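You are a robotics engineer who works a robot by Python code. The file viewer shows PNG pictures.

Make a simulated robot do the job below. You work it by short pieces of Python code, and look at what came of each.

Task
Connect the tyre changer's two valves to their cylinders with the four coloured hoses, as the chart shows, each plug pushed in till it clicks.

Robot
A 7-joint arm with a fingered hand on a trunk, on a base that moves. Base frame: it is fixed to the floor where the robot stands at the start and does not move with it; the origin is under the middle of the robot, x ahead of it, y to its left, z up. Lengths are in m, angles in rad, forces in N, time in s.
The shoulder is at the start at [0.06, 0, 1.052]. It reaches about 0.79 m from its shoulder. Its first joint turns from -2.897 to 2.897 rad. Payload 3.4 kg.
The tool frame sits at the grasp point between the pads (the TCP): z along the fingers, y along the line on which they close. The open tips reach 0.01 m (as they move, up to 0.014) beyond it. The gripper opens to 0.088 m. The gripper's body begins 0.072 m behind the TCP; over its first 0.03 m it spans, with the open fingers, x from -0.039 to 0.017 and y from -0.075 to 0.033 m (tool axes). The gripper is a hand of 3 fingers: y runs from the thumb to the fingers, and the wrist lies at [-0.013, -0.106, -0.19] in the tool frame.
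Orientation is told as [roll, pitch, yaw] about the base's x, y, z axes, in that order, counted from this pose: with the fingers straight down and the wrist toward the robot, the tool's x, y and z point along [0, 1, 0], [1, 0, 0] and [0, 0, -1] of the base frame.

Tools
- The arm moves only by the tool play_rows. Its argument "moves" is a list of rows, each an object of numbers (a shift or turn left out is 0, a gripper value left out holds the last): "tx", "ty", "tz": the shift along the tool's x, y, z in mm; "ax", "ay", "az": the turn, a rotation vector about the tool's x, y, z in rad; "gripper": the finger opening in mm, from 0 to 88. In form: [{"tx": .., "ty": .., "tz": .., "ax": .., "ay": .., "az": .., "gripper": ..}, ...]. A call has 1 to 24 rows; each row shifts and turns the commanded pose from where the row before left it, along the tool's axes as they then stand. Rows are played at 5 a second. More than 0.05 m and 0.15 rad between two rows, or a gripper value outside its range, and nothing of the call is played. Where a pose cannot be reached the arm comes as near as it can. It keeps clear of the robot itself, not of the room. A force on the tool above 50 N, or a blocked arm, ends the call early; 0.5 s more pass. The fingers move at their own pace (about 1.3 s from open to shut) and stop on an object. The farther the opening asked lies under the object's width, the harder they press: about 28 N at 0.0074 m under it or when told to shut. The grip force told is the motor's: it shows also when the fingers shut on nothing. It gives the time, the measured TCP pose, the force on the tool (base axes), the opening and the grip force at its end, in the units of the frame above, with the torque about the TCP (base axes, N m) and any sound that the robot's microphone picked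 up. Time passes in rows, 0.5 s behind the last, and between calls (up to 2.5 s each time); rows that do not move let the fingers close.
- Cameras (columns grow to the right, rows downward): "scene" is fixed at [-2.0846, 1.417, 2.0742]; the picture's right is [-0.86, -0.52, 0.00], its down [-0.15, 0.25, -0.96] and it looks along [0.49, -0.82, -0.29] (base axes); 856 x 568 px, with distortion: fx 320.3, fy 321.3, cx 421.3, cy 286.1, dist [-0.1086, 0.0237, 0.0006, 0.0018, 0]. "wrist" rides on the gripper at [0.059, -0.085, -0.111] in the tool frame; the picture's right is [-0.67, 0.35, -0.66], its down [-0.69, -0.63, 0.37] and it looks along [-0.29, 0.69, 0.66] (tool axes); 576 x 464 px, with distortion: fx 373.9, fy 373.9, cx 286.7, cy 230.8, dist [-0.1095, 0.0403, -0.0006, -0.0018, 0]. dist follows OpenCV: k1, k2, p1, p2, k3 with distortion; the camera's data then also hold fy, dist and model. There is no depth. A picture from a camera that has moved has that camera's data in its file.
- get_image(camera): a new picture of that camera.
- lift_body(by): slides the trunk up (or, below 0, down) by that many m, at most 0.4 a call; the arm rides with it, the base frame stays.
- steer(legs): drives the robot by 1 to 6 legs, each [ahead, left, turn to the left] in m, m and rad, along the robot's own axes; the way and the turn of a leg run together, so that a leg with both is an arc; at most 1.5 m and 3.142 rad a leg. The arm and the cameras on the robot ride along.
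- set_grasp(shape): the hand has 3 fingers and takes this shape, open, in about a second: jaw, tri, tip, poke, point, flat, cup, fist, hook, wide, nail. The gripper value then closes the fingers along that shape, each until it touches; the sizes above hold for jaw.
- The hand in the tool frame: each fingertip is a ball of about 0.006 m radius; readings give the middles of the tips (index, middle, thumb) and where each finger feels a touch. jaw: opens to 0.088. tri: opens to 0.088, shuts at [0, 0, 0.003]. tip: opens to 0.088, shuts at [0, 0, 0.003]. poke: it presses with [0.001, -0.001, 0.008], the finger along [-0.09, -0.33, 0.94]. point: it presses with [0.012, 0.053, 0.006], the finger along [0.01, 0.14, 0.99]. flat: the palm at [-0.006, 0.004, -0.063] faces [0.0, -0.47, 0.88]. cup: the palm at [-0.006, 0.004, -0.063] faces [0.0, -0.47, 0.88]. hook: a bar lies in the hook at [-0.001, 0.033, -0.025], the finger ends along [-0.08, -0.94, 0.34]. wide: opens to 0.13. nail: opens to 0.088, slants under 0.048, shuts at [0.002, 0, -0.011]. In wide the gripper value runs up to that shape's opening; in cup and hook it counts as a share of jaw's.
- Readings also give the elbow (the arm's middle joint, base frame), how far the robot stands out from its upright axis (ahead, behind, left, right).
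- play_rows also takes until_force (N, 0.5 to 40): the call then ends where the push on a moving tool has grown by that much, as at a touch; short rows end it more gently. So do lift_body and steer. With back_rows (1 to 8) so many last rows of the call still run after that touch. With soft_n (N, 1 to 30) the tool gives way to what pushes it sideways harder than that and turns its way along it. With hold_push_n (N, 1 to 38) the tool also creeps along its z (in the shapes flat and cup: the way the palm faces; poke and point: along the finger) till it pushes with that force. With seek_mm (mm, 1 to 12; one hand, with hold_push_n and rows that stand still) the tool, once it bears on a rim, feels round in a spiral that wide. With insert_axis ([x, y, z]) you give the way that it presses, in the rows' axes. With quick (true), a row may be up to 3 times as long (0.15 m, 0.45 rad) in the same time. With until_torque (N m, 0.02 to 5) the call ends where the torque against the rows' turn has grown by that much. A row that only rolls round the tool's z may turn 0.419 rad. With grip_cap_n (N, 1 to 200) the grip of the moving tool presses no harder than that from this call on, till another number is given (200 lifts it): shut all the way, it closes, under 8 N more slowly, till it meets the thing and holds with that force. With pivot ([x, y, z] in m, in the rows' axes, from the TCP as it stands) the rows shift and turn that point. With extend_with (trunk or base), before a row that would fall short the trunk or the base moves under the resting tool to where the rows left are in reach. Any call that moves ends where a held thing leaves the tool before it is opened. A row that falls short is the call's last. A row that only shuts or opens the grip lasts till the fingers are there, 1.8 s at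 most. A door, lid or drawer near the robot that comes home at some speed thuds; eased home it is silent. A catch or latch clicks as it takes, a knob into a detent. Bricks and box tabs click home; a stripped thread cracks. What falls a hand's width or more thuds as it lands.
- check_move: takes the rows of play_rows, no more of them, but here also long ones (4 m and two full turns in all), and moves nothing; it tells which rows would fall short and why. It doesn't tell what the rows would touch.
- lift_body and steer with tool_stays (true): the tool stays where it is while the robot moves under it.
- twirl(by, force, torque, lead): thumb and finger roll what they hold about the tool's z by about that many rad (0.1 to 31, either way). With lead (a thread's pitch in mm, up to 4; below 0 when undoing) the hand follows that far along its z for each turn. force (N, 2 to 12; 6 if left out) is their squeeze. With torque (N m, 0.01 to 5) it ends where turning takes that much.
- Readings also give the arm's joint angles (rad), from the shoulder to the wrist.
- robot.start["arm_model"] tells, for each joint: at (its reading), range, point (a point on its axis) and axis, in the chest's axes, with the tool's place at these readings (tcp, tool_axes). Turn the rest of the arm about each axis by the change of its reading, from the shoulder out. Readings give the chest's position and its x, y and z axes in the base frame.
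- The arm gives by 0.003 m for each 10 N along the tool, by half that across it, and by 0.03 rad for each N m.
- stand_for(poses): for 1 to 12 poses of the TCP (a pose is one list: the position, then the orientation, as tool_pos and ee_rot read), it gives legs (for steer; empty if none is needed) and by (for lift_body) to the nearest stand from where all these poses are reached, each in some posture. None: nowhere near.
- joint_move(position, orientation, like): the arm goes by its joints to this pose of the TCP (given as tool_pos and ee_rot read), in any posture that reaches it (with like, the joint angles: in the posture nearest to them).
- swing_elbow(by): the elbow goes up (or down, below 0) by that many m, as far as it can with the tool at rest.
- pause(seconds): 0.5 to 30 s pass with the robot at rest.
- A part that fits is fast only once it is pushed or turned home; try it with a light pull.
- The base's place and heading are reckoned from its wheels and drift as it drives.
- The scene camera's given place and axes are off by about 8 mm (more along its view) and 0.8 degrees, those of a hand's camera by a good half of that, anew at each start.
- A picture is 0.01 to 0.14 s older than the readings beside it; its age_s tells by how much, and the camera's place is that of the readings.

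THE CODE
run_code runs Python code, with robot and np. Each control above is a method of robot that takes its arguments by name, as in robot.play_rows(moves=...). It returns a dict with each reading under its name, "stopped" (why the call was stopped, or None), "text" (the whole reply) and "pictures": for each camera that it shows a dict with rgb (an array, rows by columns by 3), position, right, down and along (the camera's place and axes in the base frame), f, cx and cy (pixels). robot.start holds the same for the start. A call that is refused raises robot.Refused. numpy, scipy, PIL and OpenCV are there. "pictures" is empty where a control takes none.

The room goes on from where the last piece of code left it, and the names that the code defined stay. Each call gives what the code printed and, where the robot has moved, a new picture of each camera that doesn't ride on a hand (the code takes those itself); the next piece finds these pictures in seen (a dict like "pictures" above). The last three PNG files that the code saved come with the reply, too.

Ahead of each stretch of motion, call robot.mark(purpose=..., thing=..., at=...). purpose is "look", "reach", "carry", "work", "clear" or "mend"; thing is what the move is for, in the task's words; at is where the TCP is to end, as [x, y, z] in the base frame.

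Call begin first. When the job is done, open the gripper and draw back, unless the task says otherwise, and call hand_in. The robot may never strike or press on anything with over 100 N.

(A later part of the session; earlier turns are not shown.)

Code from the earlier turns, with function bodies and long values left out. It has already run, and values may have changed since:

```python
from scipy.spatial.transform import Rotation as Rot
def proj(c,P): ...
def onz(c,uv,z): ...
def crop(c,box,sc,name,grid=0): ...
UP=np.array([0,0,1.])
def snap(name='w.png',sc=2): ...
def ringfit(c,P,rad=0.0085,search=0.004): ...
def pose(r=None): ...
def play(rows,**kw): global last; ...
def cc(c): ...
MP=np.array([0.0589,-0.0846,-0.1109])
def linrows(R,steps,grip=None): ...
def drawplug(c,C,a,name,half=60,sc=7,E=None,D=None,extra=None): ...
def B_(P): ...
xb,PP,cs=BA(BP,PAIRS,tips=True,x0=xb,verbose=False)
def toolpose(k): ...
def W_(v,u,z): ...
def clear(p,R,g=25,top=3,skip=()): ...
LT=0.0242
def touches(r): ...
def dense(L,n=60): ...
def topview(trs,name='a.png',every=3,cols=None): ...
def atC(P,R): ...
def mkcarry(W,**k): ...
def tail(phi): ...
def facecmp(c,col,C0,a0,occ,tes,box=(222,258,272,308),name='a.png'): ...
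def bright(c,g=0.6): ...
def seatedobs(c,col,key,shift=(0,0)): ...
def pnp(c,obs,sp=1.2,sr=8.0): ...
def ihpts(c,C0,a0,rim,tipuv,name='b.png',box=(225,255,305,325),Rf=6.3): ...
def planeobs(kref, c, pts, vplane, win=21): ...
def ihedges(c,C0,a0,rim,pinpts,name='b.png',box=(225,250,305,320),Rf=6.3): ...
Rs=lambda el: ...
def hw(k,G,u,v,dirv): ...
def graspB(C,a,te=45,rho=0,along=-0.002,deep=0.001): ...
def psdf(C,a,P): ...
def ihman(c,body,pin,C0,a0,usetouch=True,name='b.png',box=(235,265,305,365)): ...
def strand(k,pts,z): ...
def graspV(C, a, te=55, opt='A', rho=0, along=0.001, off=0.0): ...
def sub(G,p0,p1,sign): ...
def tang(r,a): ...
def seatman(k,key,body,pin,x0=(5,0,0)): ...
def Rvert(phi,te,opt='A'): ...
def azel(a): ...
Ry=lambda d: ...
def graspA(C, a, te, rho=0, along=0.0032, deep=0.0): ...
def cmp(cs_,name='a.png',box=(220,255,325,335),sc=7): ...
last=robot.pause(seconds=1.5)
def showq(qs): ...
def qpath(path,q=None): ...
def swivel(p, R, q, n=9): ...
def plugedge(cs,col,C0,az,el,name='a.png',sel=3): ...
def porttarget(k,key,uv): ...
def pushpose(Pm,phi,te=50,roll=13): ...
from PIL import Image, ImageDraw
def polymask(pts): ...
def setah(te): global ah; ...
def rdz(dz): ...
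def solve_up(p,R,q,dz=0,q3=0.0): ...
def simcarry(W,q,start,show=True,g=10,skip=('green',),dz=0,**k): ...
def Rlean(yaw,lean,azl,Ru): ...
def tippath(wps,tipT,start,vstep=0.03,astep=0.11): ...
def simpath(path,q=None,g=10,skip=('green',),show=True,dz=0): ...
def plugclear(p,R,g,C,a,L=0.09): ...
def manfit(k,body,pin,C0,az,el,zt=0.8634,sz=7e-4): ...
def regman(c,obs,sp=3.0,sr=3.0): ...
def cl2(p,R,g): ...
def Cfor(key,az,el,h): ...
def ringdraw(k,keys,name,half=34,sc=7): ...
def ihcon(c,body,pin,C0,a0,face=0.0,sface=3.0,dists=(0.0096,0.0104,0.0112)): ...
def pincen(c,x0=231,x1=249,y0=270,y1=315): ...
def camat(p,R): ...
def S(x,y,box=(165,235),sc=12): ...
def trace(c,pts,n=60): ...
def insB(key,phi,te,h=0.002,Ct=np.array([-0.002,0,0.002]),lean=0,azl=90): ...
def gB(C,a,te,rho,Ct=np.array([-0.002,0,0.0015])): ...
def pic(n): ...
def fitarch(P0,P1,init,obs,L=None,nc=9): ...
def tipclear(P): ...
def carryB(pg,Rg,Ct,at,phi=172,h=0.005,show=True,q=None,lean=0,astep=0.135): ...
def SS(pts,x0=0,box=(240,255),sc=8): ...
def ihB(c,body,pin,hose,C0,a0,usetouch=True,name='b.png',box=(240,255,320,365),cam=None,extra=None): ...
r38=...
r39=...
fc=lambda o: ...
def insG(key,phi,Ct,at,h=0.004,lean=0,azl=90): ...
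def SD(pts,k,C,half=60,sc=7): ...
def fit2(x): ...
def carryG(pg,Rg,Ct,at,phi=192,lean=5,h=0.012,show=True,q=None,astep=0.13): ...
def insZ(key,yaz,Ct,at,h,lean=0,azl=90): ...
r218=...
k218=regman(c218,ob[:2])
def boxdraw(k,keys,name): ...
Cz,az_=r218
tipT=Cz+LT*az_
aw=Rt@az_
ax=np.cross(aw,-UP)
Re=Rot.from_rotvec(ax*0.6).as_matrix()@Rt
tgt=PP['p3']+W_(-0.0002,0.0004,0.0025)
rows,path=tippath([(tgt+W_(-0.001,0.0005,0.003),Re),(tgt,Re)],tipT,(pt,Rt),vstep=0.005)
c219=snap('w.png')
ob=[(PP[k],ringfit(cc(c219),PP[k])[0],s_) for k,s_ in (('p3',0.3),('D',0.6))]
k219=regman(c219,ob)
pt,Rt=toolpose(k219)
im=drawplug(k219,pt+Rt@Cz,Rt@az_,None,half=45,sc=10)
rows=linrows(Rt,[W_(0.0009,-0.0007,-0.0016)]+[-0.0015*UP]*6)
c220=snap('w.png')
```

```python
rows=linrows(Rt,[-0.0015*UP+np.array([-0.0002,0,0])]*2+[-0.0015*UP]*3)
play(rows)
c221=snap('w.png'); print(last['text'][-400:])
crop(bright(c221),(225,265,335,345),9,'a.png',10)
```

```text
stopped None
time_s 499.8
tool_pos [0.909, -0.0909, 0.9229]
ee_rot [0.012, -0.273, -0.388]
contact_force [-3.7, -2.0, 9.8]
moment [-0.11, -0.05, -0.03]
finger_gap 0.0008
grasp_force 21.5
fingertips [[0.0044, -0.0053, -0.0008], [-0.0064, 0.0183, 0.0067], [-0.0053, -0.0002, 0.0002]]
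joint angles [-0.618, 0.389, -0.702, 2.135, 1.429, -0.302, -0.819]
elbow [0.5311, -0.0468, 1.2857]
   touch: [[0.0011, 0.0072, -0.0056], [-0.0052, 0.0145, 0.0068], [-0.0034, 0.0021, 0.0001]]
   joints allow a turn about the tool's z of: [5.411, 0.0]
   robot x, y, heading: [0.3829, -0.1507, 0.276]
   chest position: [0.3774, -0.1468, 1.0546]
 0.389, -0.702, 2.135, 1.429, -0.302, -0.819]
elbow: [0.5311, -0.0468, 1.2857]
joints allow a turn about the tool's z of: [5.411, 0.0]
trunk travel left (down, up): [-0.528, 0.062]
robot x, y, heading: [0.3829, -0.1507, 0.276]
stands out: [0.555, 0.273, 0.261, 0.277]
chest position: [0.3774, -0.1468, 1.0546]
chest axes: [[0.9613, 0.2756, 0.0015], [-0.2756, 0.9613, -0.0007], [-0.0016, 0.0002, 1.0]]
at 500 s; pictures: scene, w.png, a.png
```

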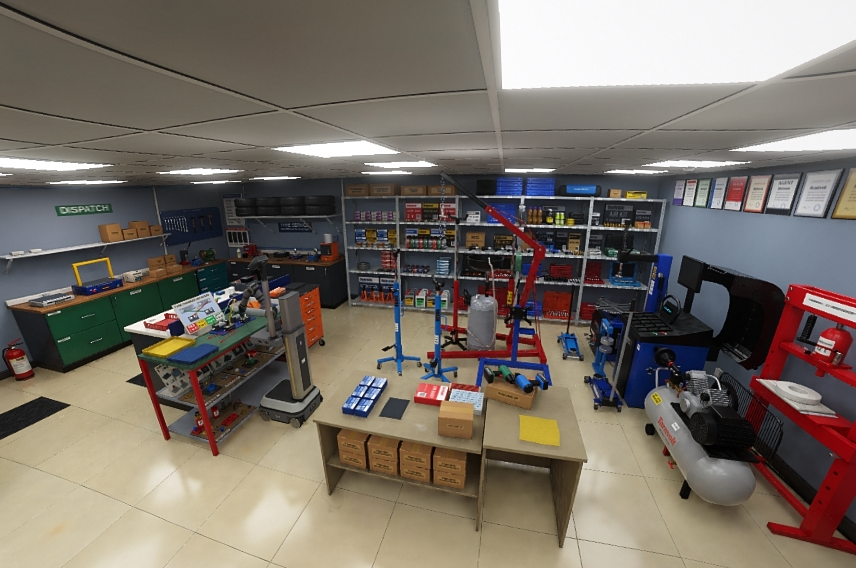

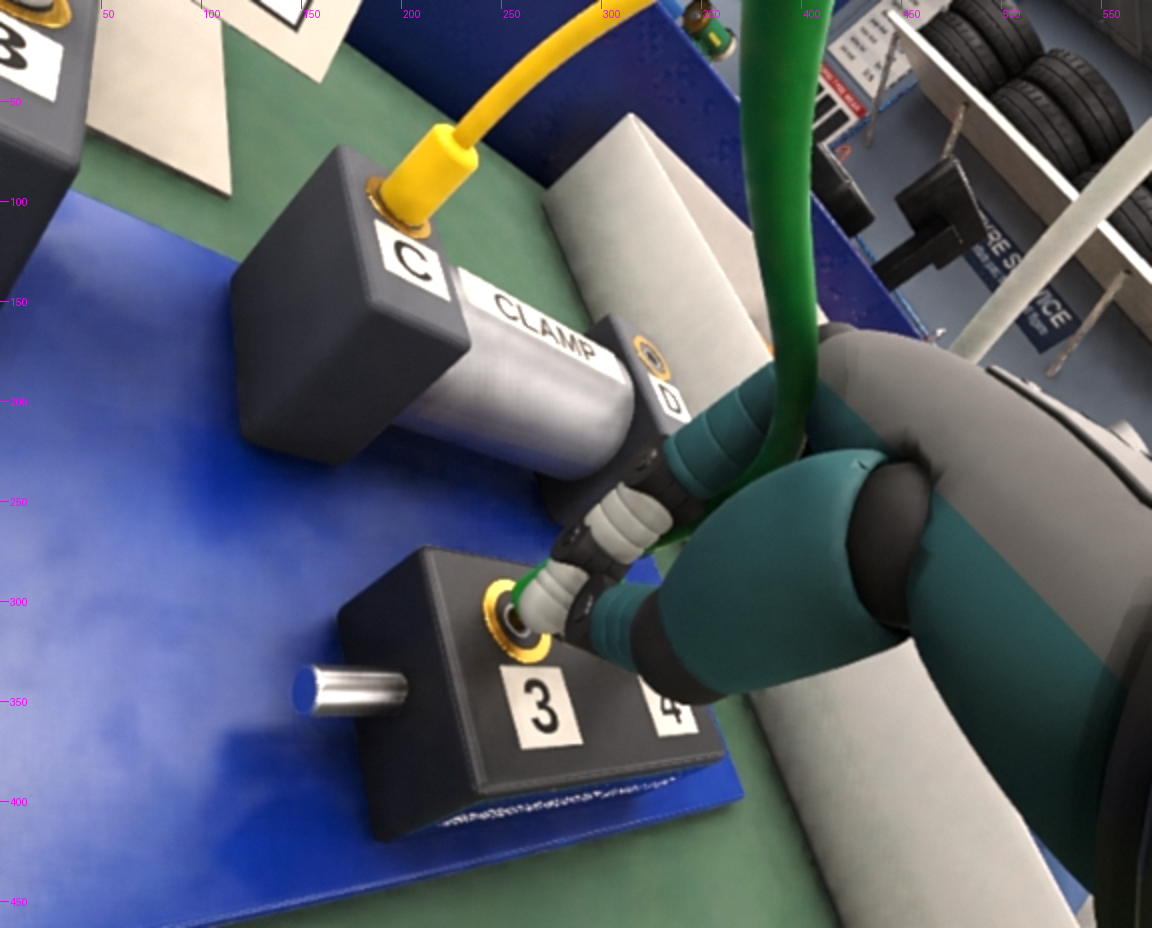

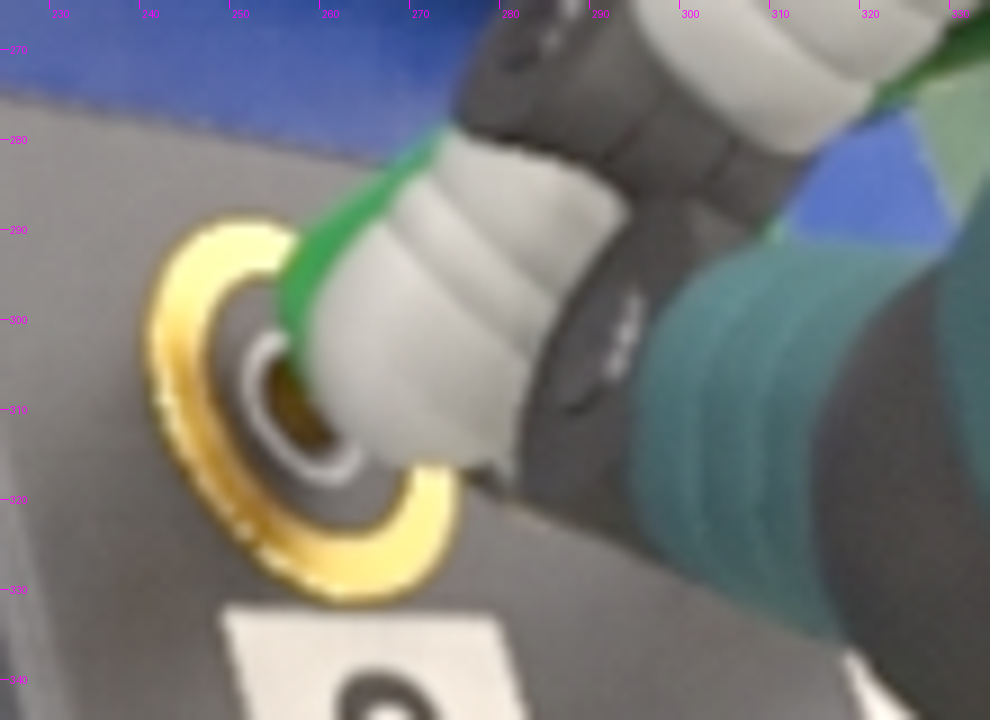

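```python
rows=linrows(Rt,[-0.0015*UP+np.array([-0.0005,-0.0003,0])]*3+[-0.0015*UP]*2)
play(rows)
c222=snap('w.png'); print(last['text'][:500])
crop(bright(c222),(225,265,335,345),9,'a.png',10)
```

```text
stopped None
time_s 501.1
tool_pos [0.9088, -0.0928, 0.9183]
ee_rot [0.012, -0.277, -0.39]
contact_force [-2.6, -1.9, 12.6]
moment [-0.13, -0.1, -0.02]
finger_gap 0.0009
grasp_force 21.9
fingertips [[0.0035, -0.0065, -0.0015], [-0.0064, 0.0183, 0.0067], [-0.0052, 0.0005, -0.0012]]
joint angles [-0.609, 0.405, -0.691, 2.143, 1.356, -0.305, -0.737]
elbow [0.5348, -0.0483, 1.281]
   touch: [[0.0018, 0.0073, -0.0065], [-0.0049, 0.0151, 0.0063], [-0.0033, 0.0028, -0.0011]]
   joints allow a turn about the tool's z of: [5.411, 0.0]
   robot x, y, heading: [0.3829, -0.1507, 0.276]
   chest position: [0.3773, -0.1467, 1.0545]
   heard: snap
time_s: 501.1
tool_pos: [0.9088, -0.0928, 0.9183]
ee_rot: [0.012, -0.277, -0.39]
contact_force: [-2.6, -1.9, 12.6]
moment: [-0.13, -0.1, -0.02]
finger_gap: 0.0009
grasp_force: 21.9
shape: jaw
fingertips: [[0.0035, -0.0065, -0.0015], [-0.0064, 0.0183, 0.0067], [-0.0052, 0.0005, -0.0012]]
touch: [[0.0018, 0.0073, -0.0065], [-0.0049, 0.0151, 0.0063], [-0.0033, 0.0028, -0.0011]]
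joint angles: [-0.609, 0.405, -0.691, 2.143, 1.356, -0.305, -0.737]
elbow: [0.5348, -0.0483, 1.281]
joints allow a turn ab
at 501 s; pictures: scene, w.png, a.png
```

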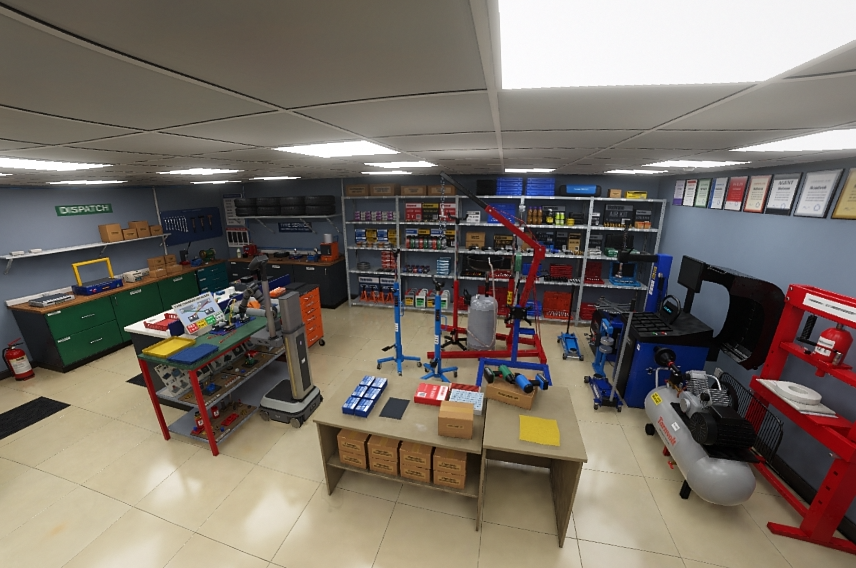

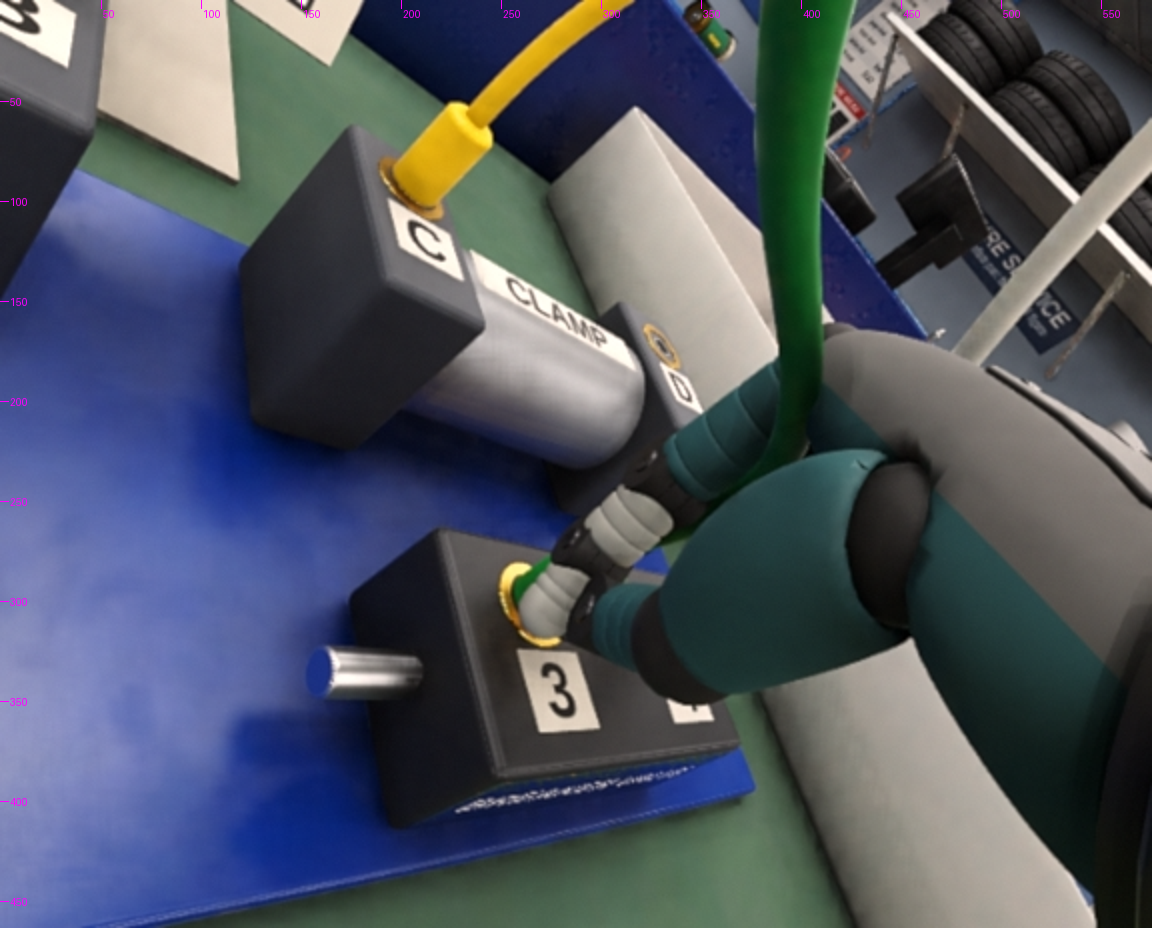

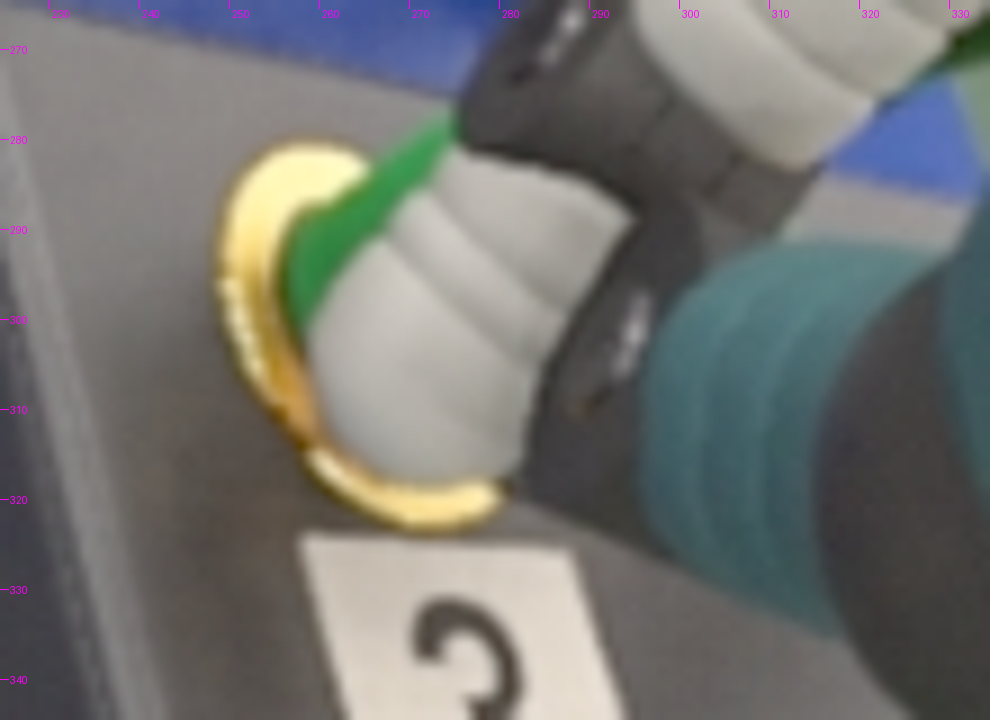

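```python
robot.mark(purpose='work',thing='green hose: light pull to check port 3',at=[float(x) for x in pose()[0]+0.005*UP])
rows=linrows(Rt,[0.0025*UP+np.array([-0.0002,-0.0002,0])]*2+[0.002*UP]*2)
play(rows)
c223=snap('w.png')
crop(bright(c223),(225,265,335,345),9,'a.png',10)
```

```text
stopped None
time_s 502.2
tool_pos [0.908, -0.0918, 0.9196]
ee_rot [0.01, -0.264, -0.386]
contact_force [-0.7, -2.1, -6.2]
moment [0.0, 0.05, -0.01]
finger_gap 0.0009
grasp_force 21.6
fingertips [[0.0035, -0.0065, -0.0015], [-0.0064, 0.0183, 0.0067], [-0.0044, 0.0004, -0.0001]]
joint angles [-0.614, 0.391, -0.7, 2.142, 1.412, -0.297, -0.801]
elbow [0.5329, -0.048, 1.2838]
   touch: [-, [-0.0051, 0.0153, 0.0054], [-0.0032, 0.0019, -0.001]]
   joints allow a turn about the tool's z of: [5.411, 0.0]
   robot x, y, heading: [0.3829, -0.1507, 0.276]
   chest position: [0.3787, -0.1463, 1.0535]
at 502 s; pictures: scene, w.png, a.png
```

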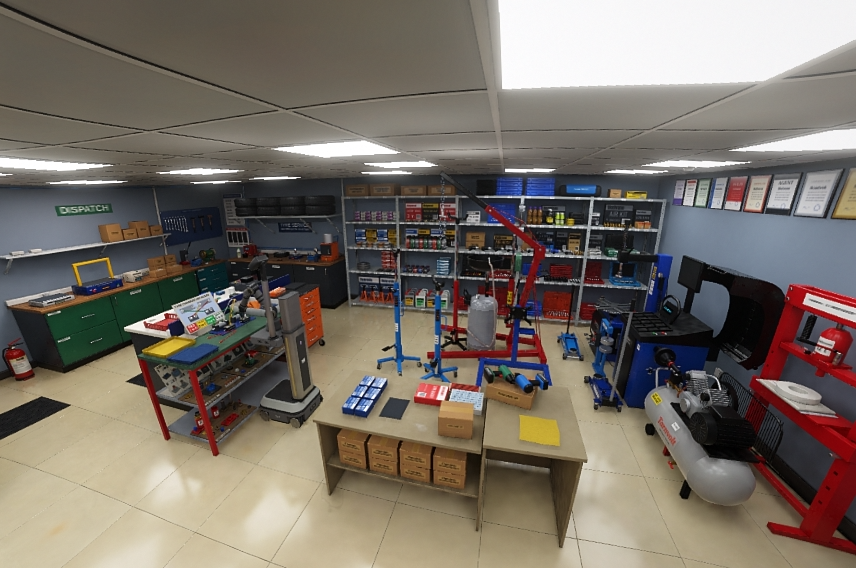

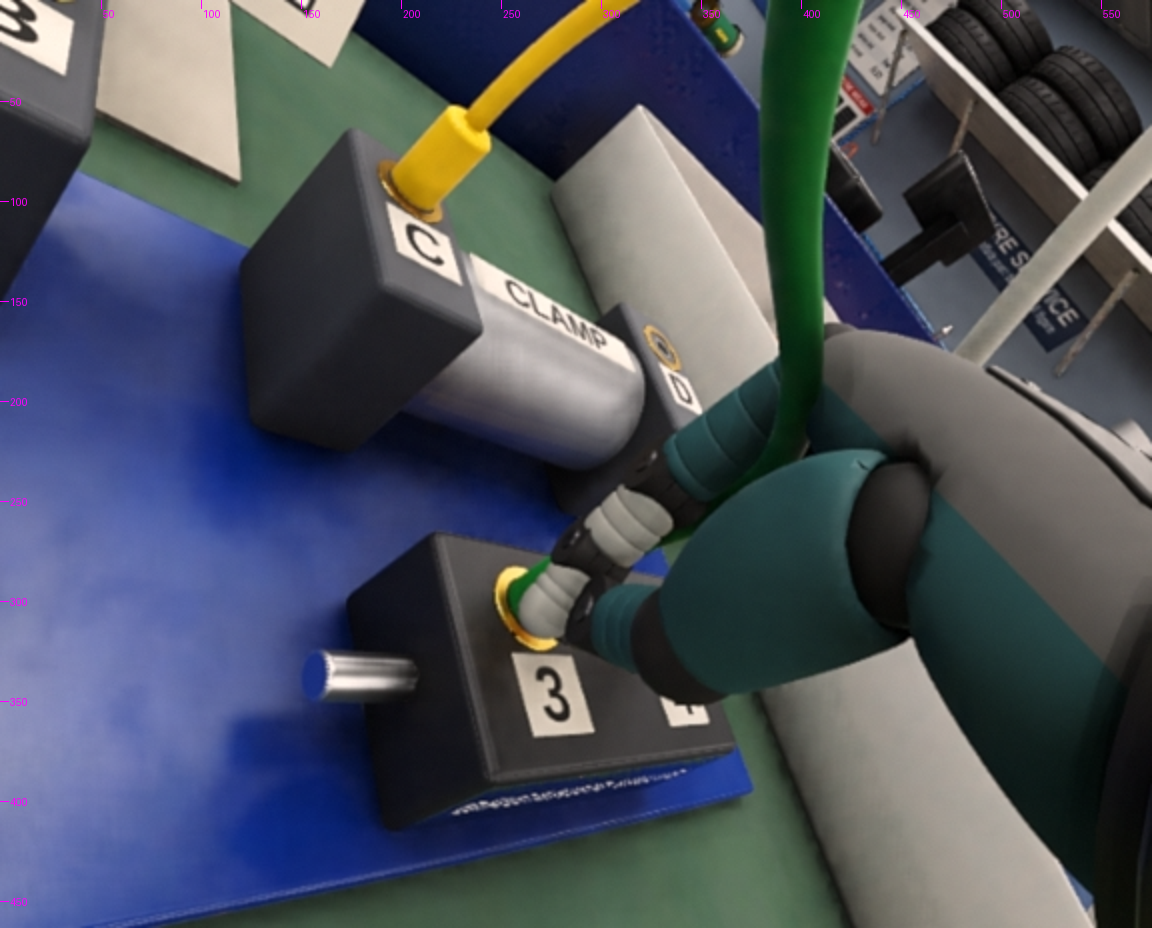

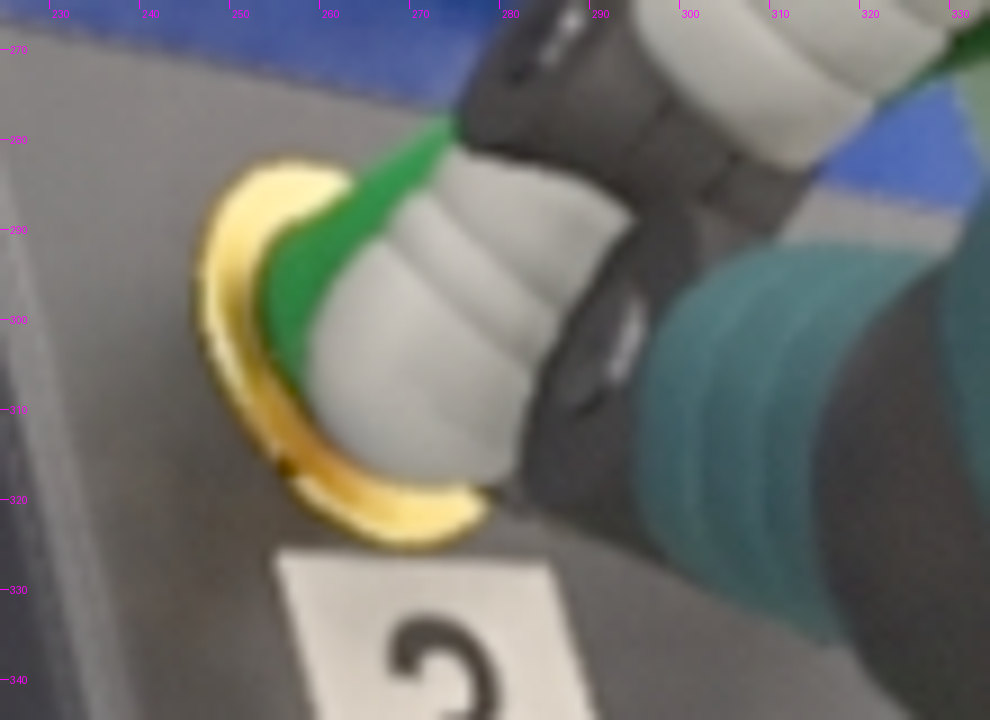

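```python
ims=[]
sel=[175,176,177,180,181,182,183,184,185,189,200,213]
for n in sel:
    c=pic(n); k=cc(c); im=crop(c,(0,0,576,464),1,None,50); d=ImageDraw.Draw(im)
    d.text((5,25),str(n)+' '+str(B_(k['position'])),fill='white'); ims.append(im)
M=Image.new('RGB',(576*3,464*2))
for j in range(2):
    for i,im in enumerate(ims[j*6:j*6+6]): M.paste(im,(576*(i%3),464*(i//3)))
    M.save('ab'[j]+'.png')
crop(seen['scene'],(195,285,265,350),12,'c.png',10)
```

```text
at 502 s; pictures: a.png, b.png, c.png
```

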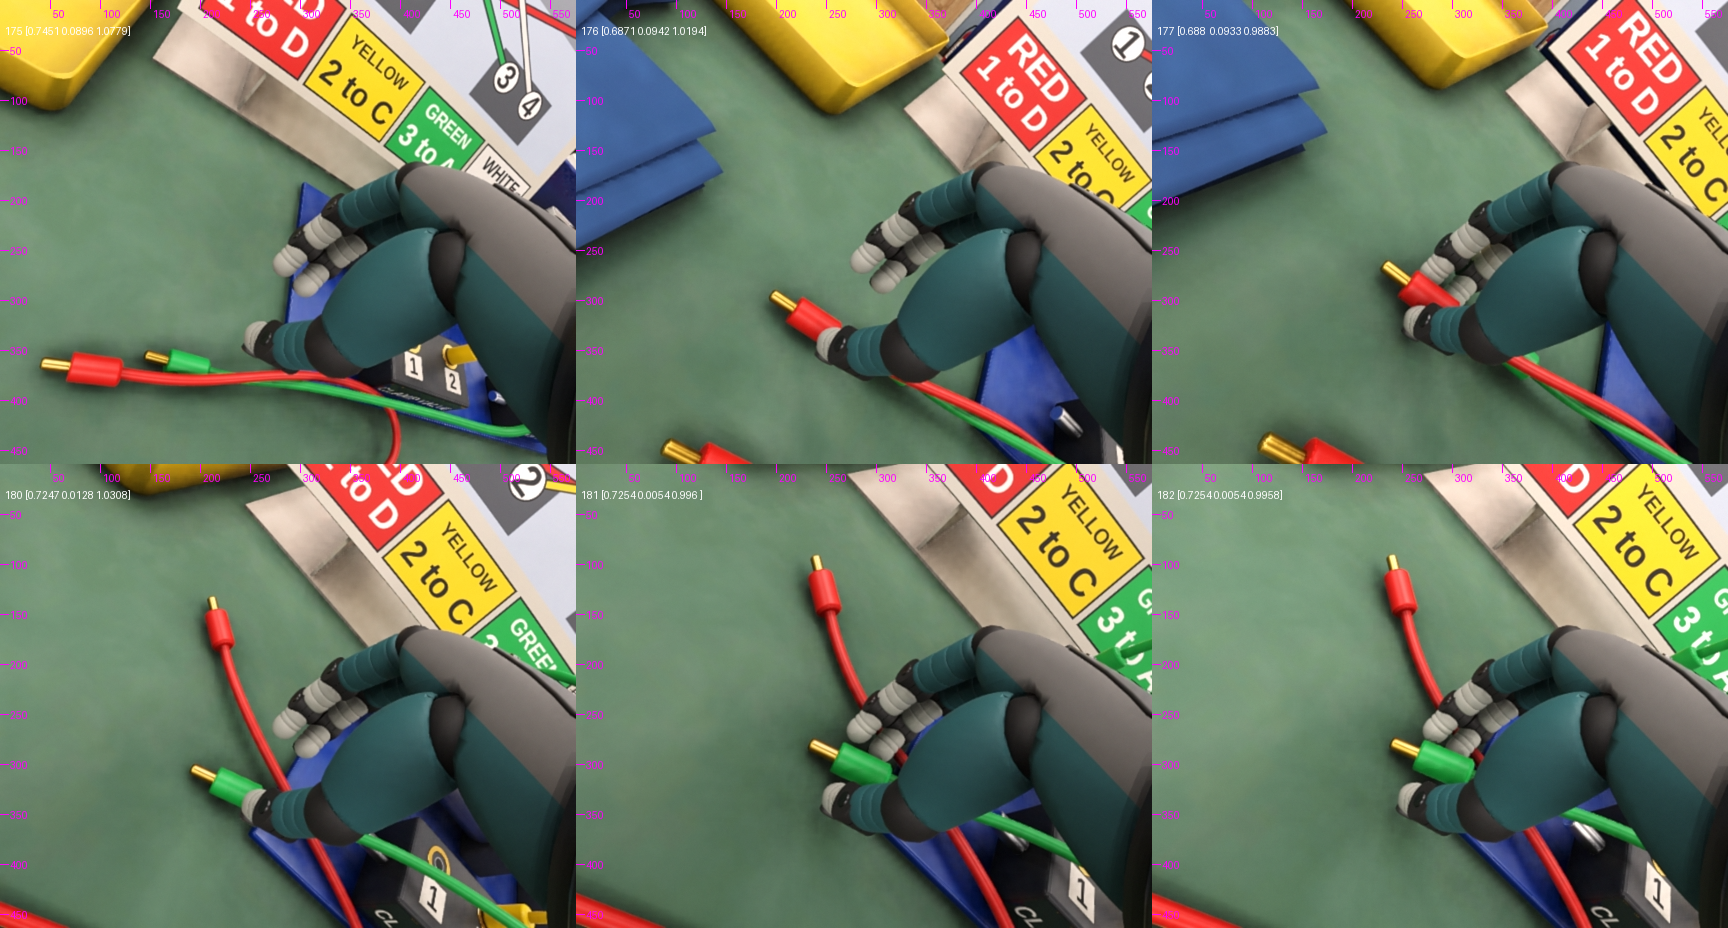

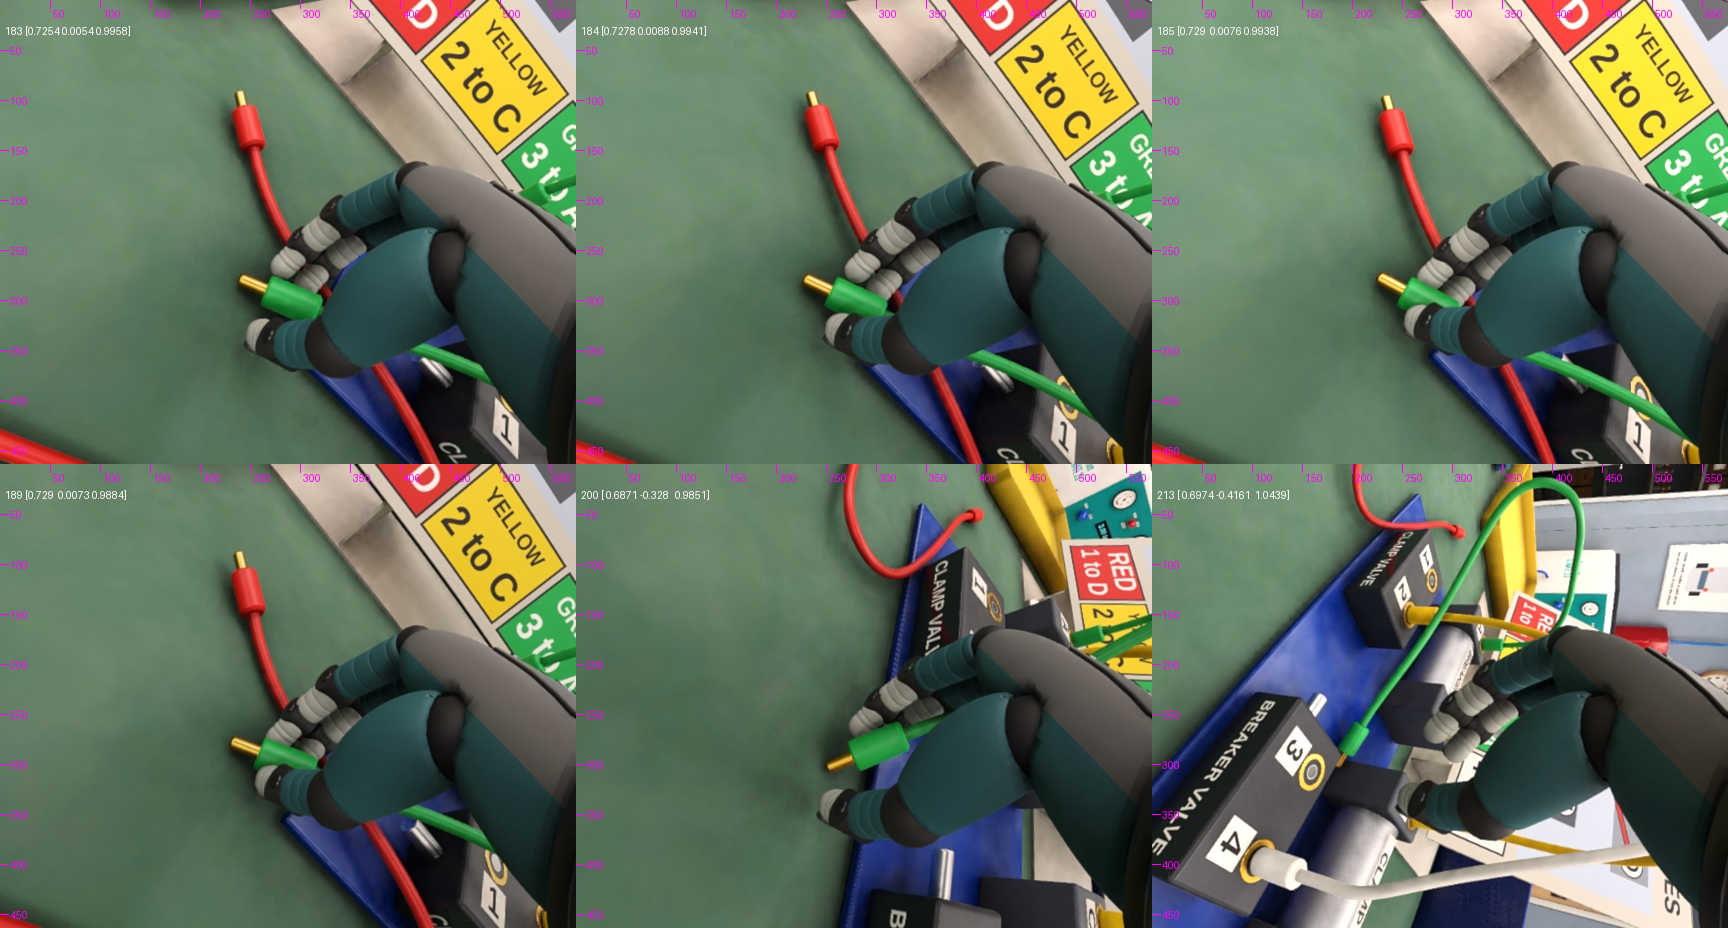

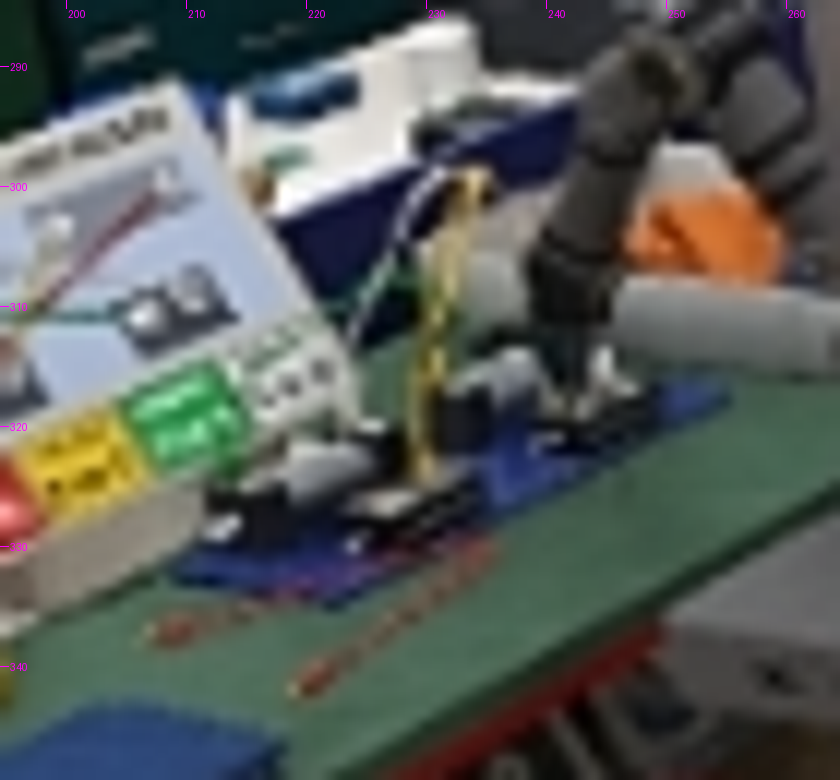

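```python
def oz(n,pts,z): k=cc(pic(n)); return np.array([B_(onz(k,u,z)) for u in pts])
print('far',oz(185,[(234,97),(243,130),(252,155),(270,210),(288,245),(355,370),(390,430),(408,462)],0.869).round(3).tolist())
print('U',oz(200,[(398,51),(375,68),(350,100),(335,110),(318,111),(298,100),(283,78),(274,40),(275,2)],0.866).round(3).tolist())
print('U213',oz(213,[(307,68),(285,62),(250,63),(225,58),(210,42),(205,20),(205,2)],0.866).round(3).tolist())
print('near leg',oz(185,[(2,447),(35,461)],0.865).round(3).tolist(), oz(181,[(2,440),(45,460)],0.865).round(3).tolist())
print('near plug',oz(177,[(115,440),(155,460)],0.868).round(3).tolist(),oz(176,[(92,446),(128,462)],0.868).round(3).tolist())
S_=seen['scene']; print('scene',[B_(onz(S_,np.array(u)+[1,-4],0.866)).round(3).tolist() for u in [(208.5,337),(222,333),(230,330.5),(235,329.7),(232,333),(226,337),(220.5,341.3)]])
Cr1,az1,el1=plugedge([cc(pic(180)),cc(pic(185)),cc(pic(189))],'red',W_(0.895,0.035,0.8685),65+16,0)
```

```text
far [[0.901, 0.05, 0.869], [0.888, 0.032, 0.869], [0.88, 0.018, 0.869], [0.864, -0.008, 0.869], [0.857, -0.026, 0.869], [0.835, -0.091, 0.869], [0.826, -0.124, 0.869], [0.82, -0.142, 0.869]]
U [[0.891, 0.032, 0.866], [0.853, -0.041, 0.866], [0.826, -0.11, 0.866], [0.813, -0.134, 0.866], [0.798, -0.15, 0.866], [0.78, -0.157, 0.866], [0.766, -0.153, 0.866], [0.752, -0.133, 0.866], [0.744, -0.102, 0.866]]
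U213 [[0.896, 0.041, 0.866], [0.86, -0.023, 0.866], [0.825, -0.102, 0.866], [0.803, -0.141, 0.866], [0.784, -0.154, 0.866], [0.768, -0.151, 0.866], [0.758, -0.143, 0.866]]
near leg [[0.732, -0.001, 0.865], [0.734, -0.01, 0.865]] [[0.728, 0.005, 0.865], [0.731, -0.007, 0.865]]
near plug [[0.712, 0.075, 0.868], [0.714, 0.062, 0.868]] [[0.711, 0.075, 0.868], [0.714, 0.062, 0.868]]
scene [[0.896, 0.017, 0.866], [0.844, -0.09, 0.866], [0.815, -0.159, 0.866], [0.782, -0.189, 0.866], [0.75, -0.12, 0.866], [0.736, -0.034, 0.866], [0.712, 0.051, 0.866]]
plug [0.8494 0.2795 0.8676] [0.8935 0.0346 0.8676] az 68.0 el 3.1 err 0.527
at 502 s; pictures: a.png
```

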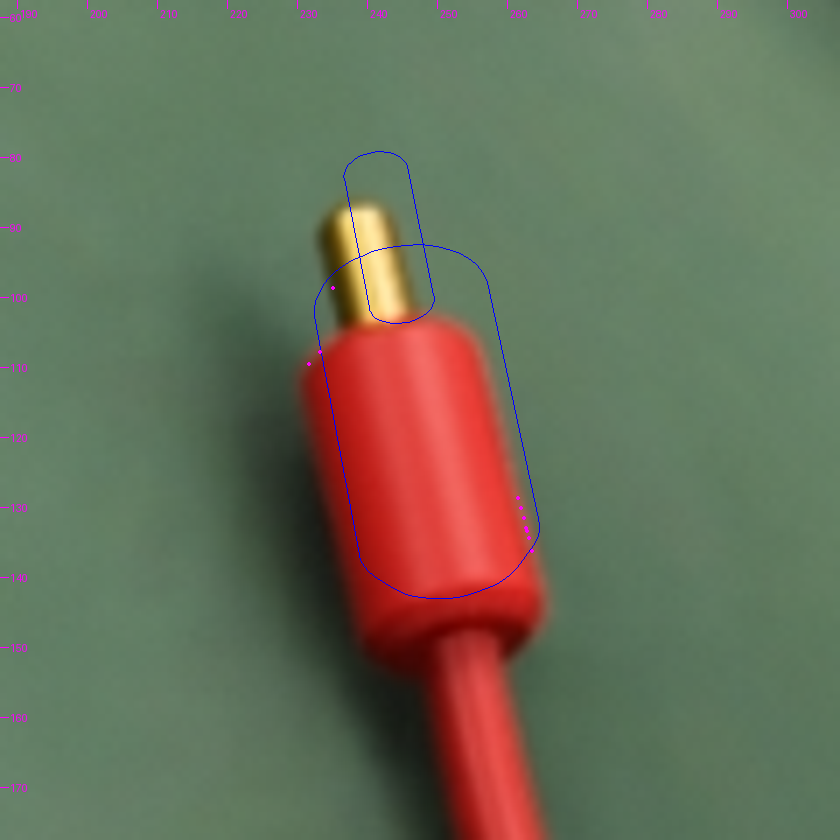

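```python
for n in (37,38,39,40,41,65,66,163,164,165):
    c=pic(n); p,R=pose(c['r']); T=p+np.array(c['r']['fingertips'])@R.T
    print(n,B_(p),'x',azel(R[:,0]),'y',azel(R[:,1]),'z',azel(R[:,2]),'tips z',((T[:,2]-0.8615)*1e3).round(1),'cam',B_(p+R@MP),c['r']['contact_force'],c['r']['joint angles'])
p,R=pose(pic(38)['r']); print(B_(p+R@r38[0]),azel(R@r38[1])); p,R=pose(pic(39)['r']); print(B_(p+R@r39[0]),azel(R@r39[1]))
M=Image.new('RGB',(576*3,464))
for i,n in enumerate((38,40,41)): M.paste(crop(pic(n),(0,0,576,464),1,None),(576*i,0))
M.save('a.png')
```

```text
37 [ 0.7777 -0.2953  0.8854] x (50, -24) y (-40, 0) z (-131, -66) tips z [19.1 24.7 21.3] cam [ 0.7774 -0.1658  0.9639] [-1.1, 0.3, -0.1] [0.672, 0.653, 0.993, 2.03, -1.457, 1.274, 1.676]
38 [ 0.7775 -0.3008  0.876 ] x (50, -26) y (-41, 0) z (-131, -64) tips z [ 9.6 15.7 11.9] cam [ 0.7794 -0.1686  0.9498] [-1.6, -0.5, 1.2] [0.632, 0.689, 0.949, 2.014, -1.482, 1.304, 1.677]
39 [ 0.7771 -0.2974  0.8747] x (50, -26) y (-40, 0) z (-131, -64) tips z [ 8.7 15.4 12.9] cam [ 0.7787 -0.1652  0.9484] [1.7, -0.4, 1.3] [0.625, 0.695, 0.948, 2.011, -1.484, 1.307, 1.679]
40 [ 0.7995 -0.26    0.959 ] x (56, 15) y (-34, 0) z (58, -75) tips z [95.7 93.3 96. ] cam [ 0.7458 -0.1898  1.0819] [0.9, 0.6, -0.9] [1.531, 0.356, 1.616, 2.262, -1.279, 0.515, 1.688]
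41 [ 0.8521 -0.1995  0.9498] x (64, 40) y (-28, 3) z (58, -50) tips z [88.7 81.7 86.6] cam [ 0.7601 -0.1796  1.0684] [0.4, 0.5, -0.9] [1.302, 0.794, 1.41, 2.262, -2.278, 0.443, 2.506]
65 [ 0.7956 -0.2745  0.8716] x (-166, 13) y (103, 4) z (-182, -76) tips z [9.  5.8 6.3] cam [ 0.785  -0.3713  0.9875] [0.0, -0.1, -0.4] [-0.141, 1.037, -0.684, 1.215, -2.157, -1.775, 0.791]
66 [ 0.7956 -0.2745  0.8717] x (-166, 13) y (103, 4) z (-182, -76) tips z [9.6 6.  7.5] cam [ 0.785  -0.3713  0.9876] [-0.5, 1.0, 0.7] [-0.143, 1.035, -0.684, 1.215, -2.157, -1.775, 0.791]
163 [ 0.894  -0.0122  0.8725] x (70, 10) y (-20, 0) z (68, -80) tips z [9.1 6.6 7.4] cam [0.8275 0.0538 0.9915] [-0.4, -0.1, -0.1] [-0.794, 0.74, -0.361, 1.559, -0.485, 0.391, 1.401]
164 [ 0.894  -0.0122  0.8724] x (70, 10) y (-20, 0) z (68, -80) tips z [9.6 7.3 8.5] cam [0.8275 0.0538 0.9914] [-0.6, -0.1, -0.7] [-0.794, 0.74, -0.361, 1.559, -0.485, 0.391, 1.401]
165 [ 0.8938 -0.0121  0.873 ] x (70, 10) y (-20, 0) z (68, -80) tips z [10.2  7.3  9.1] cam [0.8272 0.0536 0.992 ] [-0.5, -0.4, 1.2] [-0.794, 0.738, -0.361, 1.559, -0.485, 0.391, 1.401]
[ 0.7747 -0.2988  0.8741] (-135, -18)
[ 0.7751 -0.3029  0.8726] (-135, -22)
at 502 s; pictures: a.png
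```

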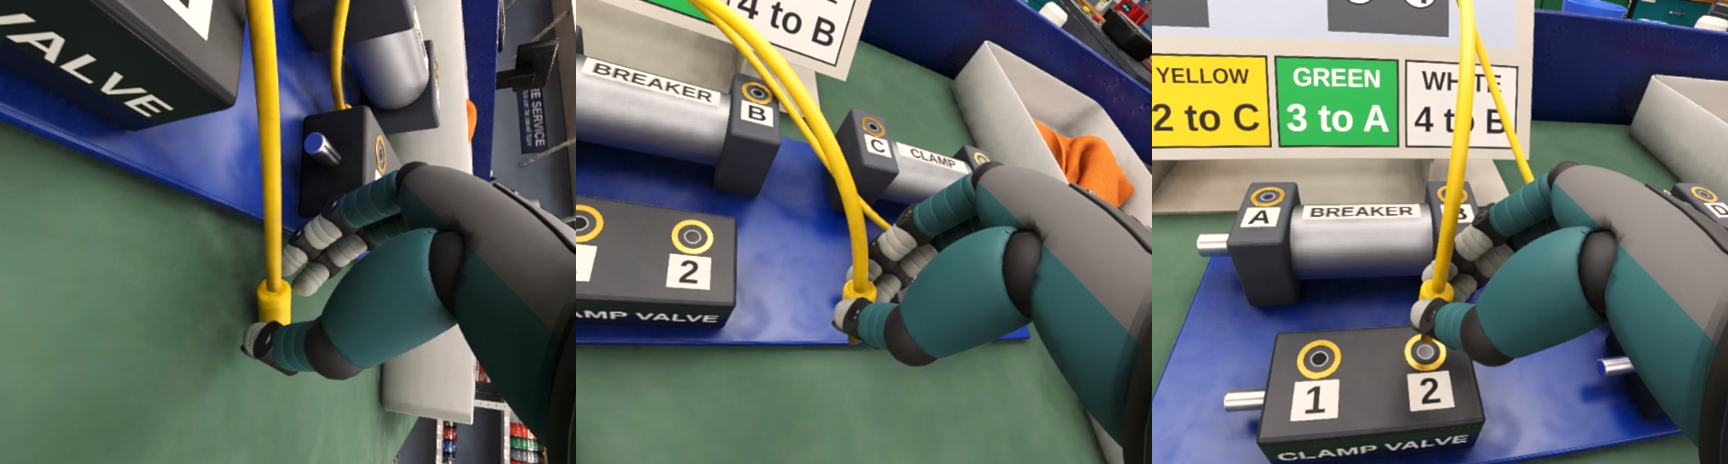

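```python
sel=[74,75,76,77,78,79,146,147,148,149,150,151,153,154,155,156,157,158,159,160,185,188,189,190,191,192,193,194]
M=Image.new('RGB',(7*260,4*260))
for i,n in enumerate(sel):
    c=pic(n); im=crop(bright(c),(215,235,345,365),2,None); ImageDraw.Draw(im).text((3,3),str(n),fill='red'); M.paste(im,(260*(i%7),260*(i//7)))
    r=c['r']; p,R=pose(r); print(n,r['time_s'],B_(p).round(3),'z',azel(R[:,2]),r['finger_gap'],r['grasp_force'],[None if T is None else (np.array(T)*1e3).round(0).tolist() for T in touches(r)])
M.save('a.png')
```

```text
74 166.3 [0.621 0.059 0.878] z (75, -75) 0.0231 0.1 [None, None, None]
75 167.5 [0.62  0.061 0.872] z (75, -75) 0.0243 0.1 [None, None, [-4.0, -20.0, 9.0]]
76 168.9 [0.62  0.061 0.871] z (75, -75) 0.0079 22.1 [[5.0, 6.0, 4.0], [-9.0, 6.0, 3.0], [-0.0, -8.0, 2.0]]
77 171.4 [0.658 0.037 1.001] z (-77, -76) 0.0069 22.1 [[4.0, 6.0, 4.0], [-8.0, 6.0, 3.0], [-0.0, -6.0, 1.0]]
78 177.5 [ 0.856 -0.399  0.943] z (-5, -14) 0.0067 15.6 [[2.0, 4.0, 3.0], [-9.0, 5.0, 5.0], [-2.0, -9.0, 2.0]]
79 177.5 [ 0.856 -0.399  0.943] z (-5, -14) 0.0067 15.6 [[2.0, 4.0, 3.0], [-9.0, 5.0, 5.0], [-2.0, -9.0, 2.0]]
146 339.4 [ 0.87  -0.054  0.877] z (2, -65) 0.0198 0.1 [None, None, None]
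147 340.6 [ 0.87  -0.056  0.878] z (1, -65) 0.0116 3.7 [[4.0, 6.0, 4.0], [-12.0, 7.0, 11.0], [-0.0, -9.0, 1.0]]
148 343.3 [ 0.888 -0.036  0.885] z (33, -37) 0.0072 2.5 [[3.0, 6.0, 3.0], [-7.0, 4.0, 1.0], [-0.0, -8.0, 2.0]]
149 344.0 [ 0.888 -0.036  0.884] z (33, -37) 0.0077 8.2 [[4.0, 6.0, 3.0], [-7.0, 4.0, 2.0], [0.0, -6.0, 2.0]]
150 347.5 [ 0.927 -0.062  0.964] z (-42, -61) 0.0065 8.1 [[5.0, 7.0, 5.0], [-7.0, 5.0, 0.0], [1.0, -8.0, 2.0]]
151 350.4 [ 0.929 -0.064  0.965] z (-45, -60) 0.0 7.5 [[8.0, 10.0, -21.0], None, None]
153 356.2 [ 0.896 -0.013  0.873] z (64, -80) 0.0244 0.1 [None, None, None]
154 357.7 [ 0.896 -0.012  0.873] z (64, -80) 0.0111 3.8 [[6.0, 6.0, 4.0], [-8.0, 6.0, 2.0], [1.0, -7.0, 2.0]]
155 359.8 [ 0.896 -0.013  0.871] z (64, -80) 0.0095 4.2 [[5.0, 6.0, 4.0], [-11.0, 6.0, 5.0], [-0.0, -7.0, 2.0]]
156 361.2 [ 0.895 -0.014  0.874] z (64, -80) 0.0067 20.2 [[7.0, 6.0, 3.0], [-8.0, 8.0, 1.0], [-1.0, -6.0, 2.0]]
157 362.7 [ 0.895 -0.013  0.875] z (64, -80) 0.0055 13.7 [[6.0, 8.0, 4.0], [-8.0, 5.0, 2.0], [2.0, -6.0, 3.0]]
158 365.7 [ 0.923 -0.054  0.967] z (-120, -77) 0.0057 16.6 [[5.0, 9.0, 4.0], [-7.0, 5.0, 1.0], [1.0, -7.0, 1.0]]
159 367.8 [ 0.958 -0.11   0.961] z (-91, -40) 0.0072 15.6 [[5.0, 6.0, 4.0], [-7.0, 6.0, 0.0], [-1.0, -5.0, 2.0]]
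160 369.4 [ 0.958 -0.111  0.953] z (-88, -46) 0.0002 0.0 [[9.0, 10.0, -38.0], None, None]
185 427.4 [ 0.823 -0.037  0.877] z (105, -87) 0.0093 4.3 [[4.0, 6.0, 4.0], [-9.0, 6.0, 3.0], [0.0, -8.0, 3.0]]
188 432.3 [ 0.823 -0.037  0.875] z (103, -87) 0.0086 11.7 [[5.0, 6.0, 4.0], [-9.0, 7.0, 2.0], [-0.0, -6.0, 4.0]]
189 435.3 [ 0.823 -0.035  0.873] z (99, -87) 0.0106 8.0 [[5.0, 8.0, 4.0], [-7.0, 8.0, 1.0], [1.0, -6.0, 1.0]]
190 436.3 [ 0.824 -0.035  0.874] z (100, -87) 0.0091 15.2 [[6.0, 8.0, 3.0], [-7.0, 7.0, -0.0], [0.0, -5.0, 1.0]]
191 440.0 [ 0.853 -0.347  0.935] z (-77, -38) 0.0074 6.4 [[5.0, 8.0, 3.0], None, [1.0, -5.0, 1.0]]
192 443.1 [ 0.855 -0.349  0.931] z (-71, -63) 0.0045 0.9 [[4.0, 6.0, 3.0], None, [-0.0, -8.0, 3.0]]
193 444.5 [ 0.855 -0.349  0.92 ] z (-71, -64) 0.0045 0.4 [[4.0, 6.0, 3.0], None, [0.0, -6.0, 3.0]]
194 446.8 [ 0.855 -0.348  0.916] z (-71, -64) 0.0035 2.7 [[4.0, 6.0, -2.0], None, [1.0, -4.0, -3.0]]
at 502 s; pictures: a.png
```

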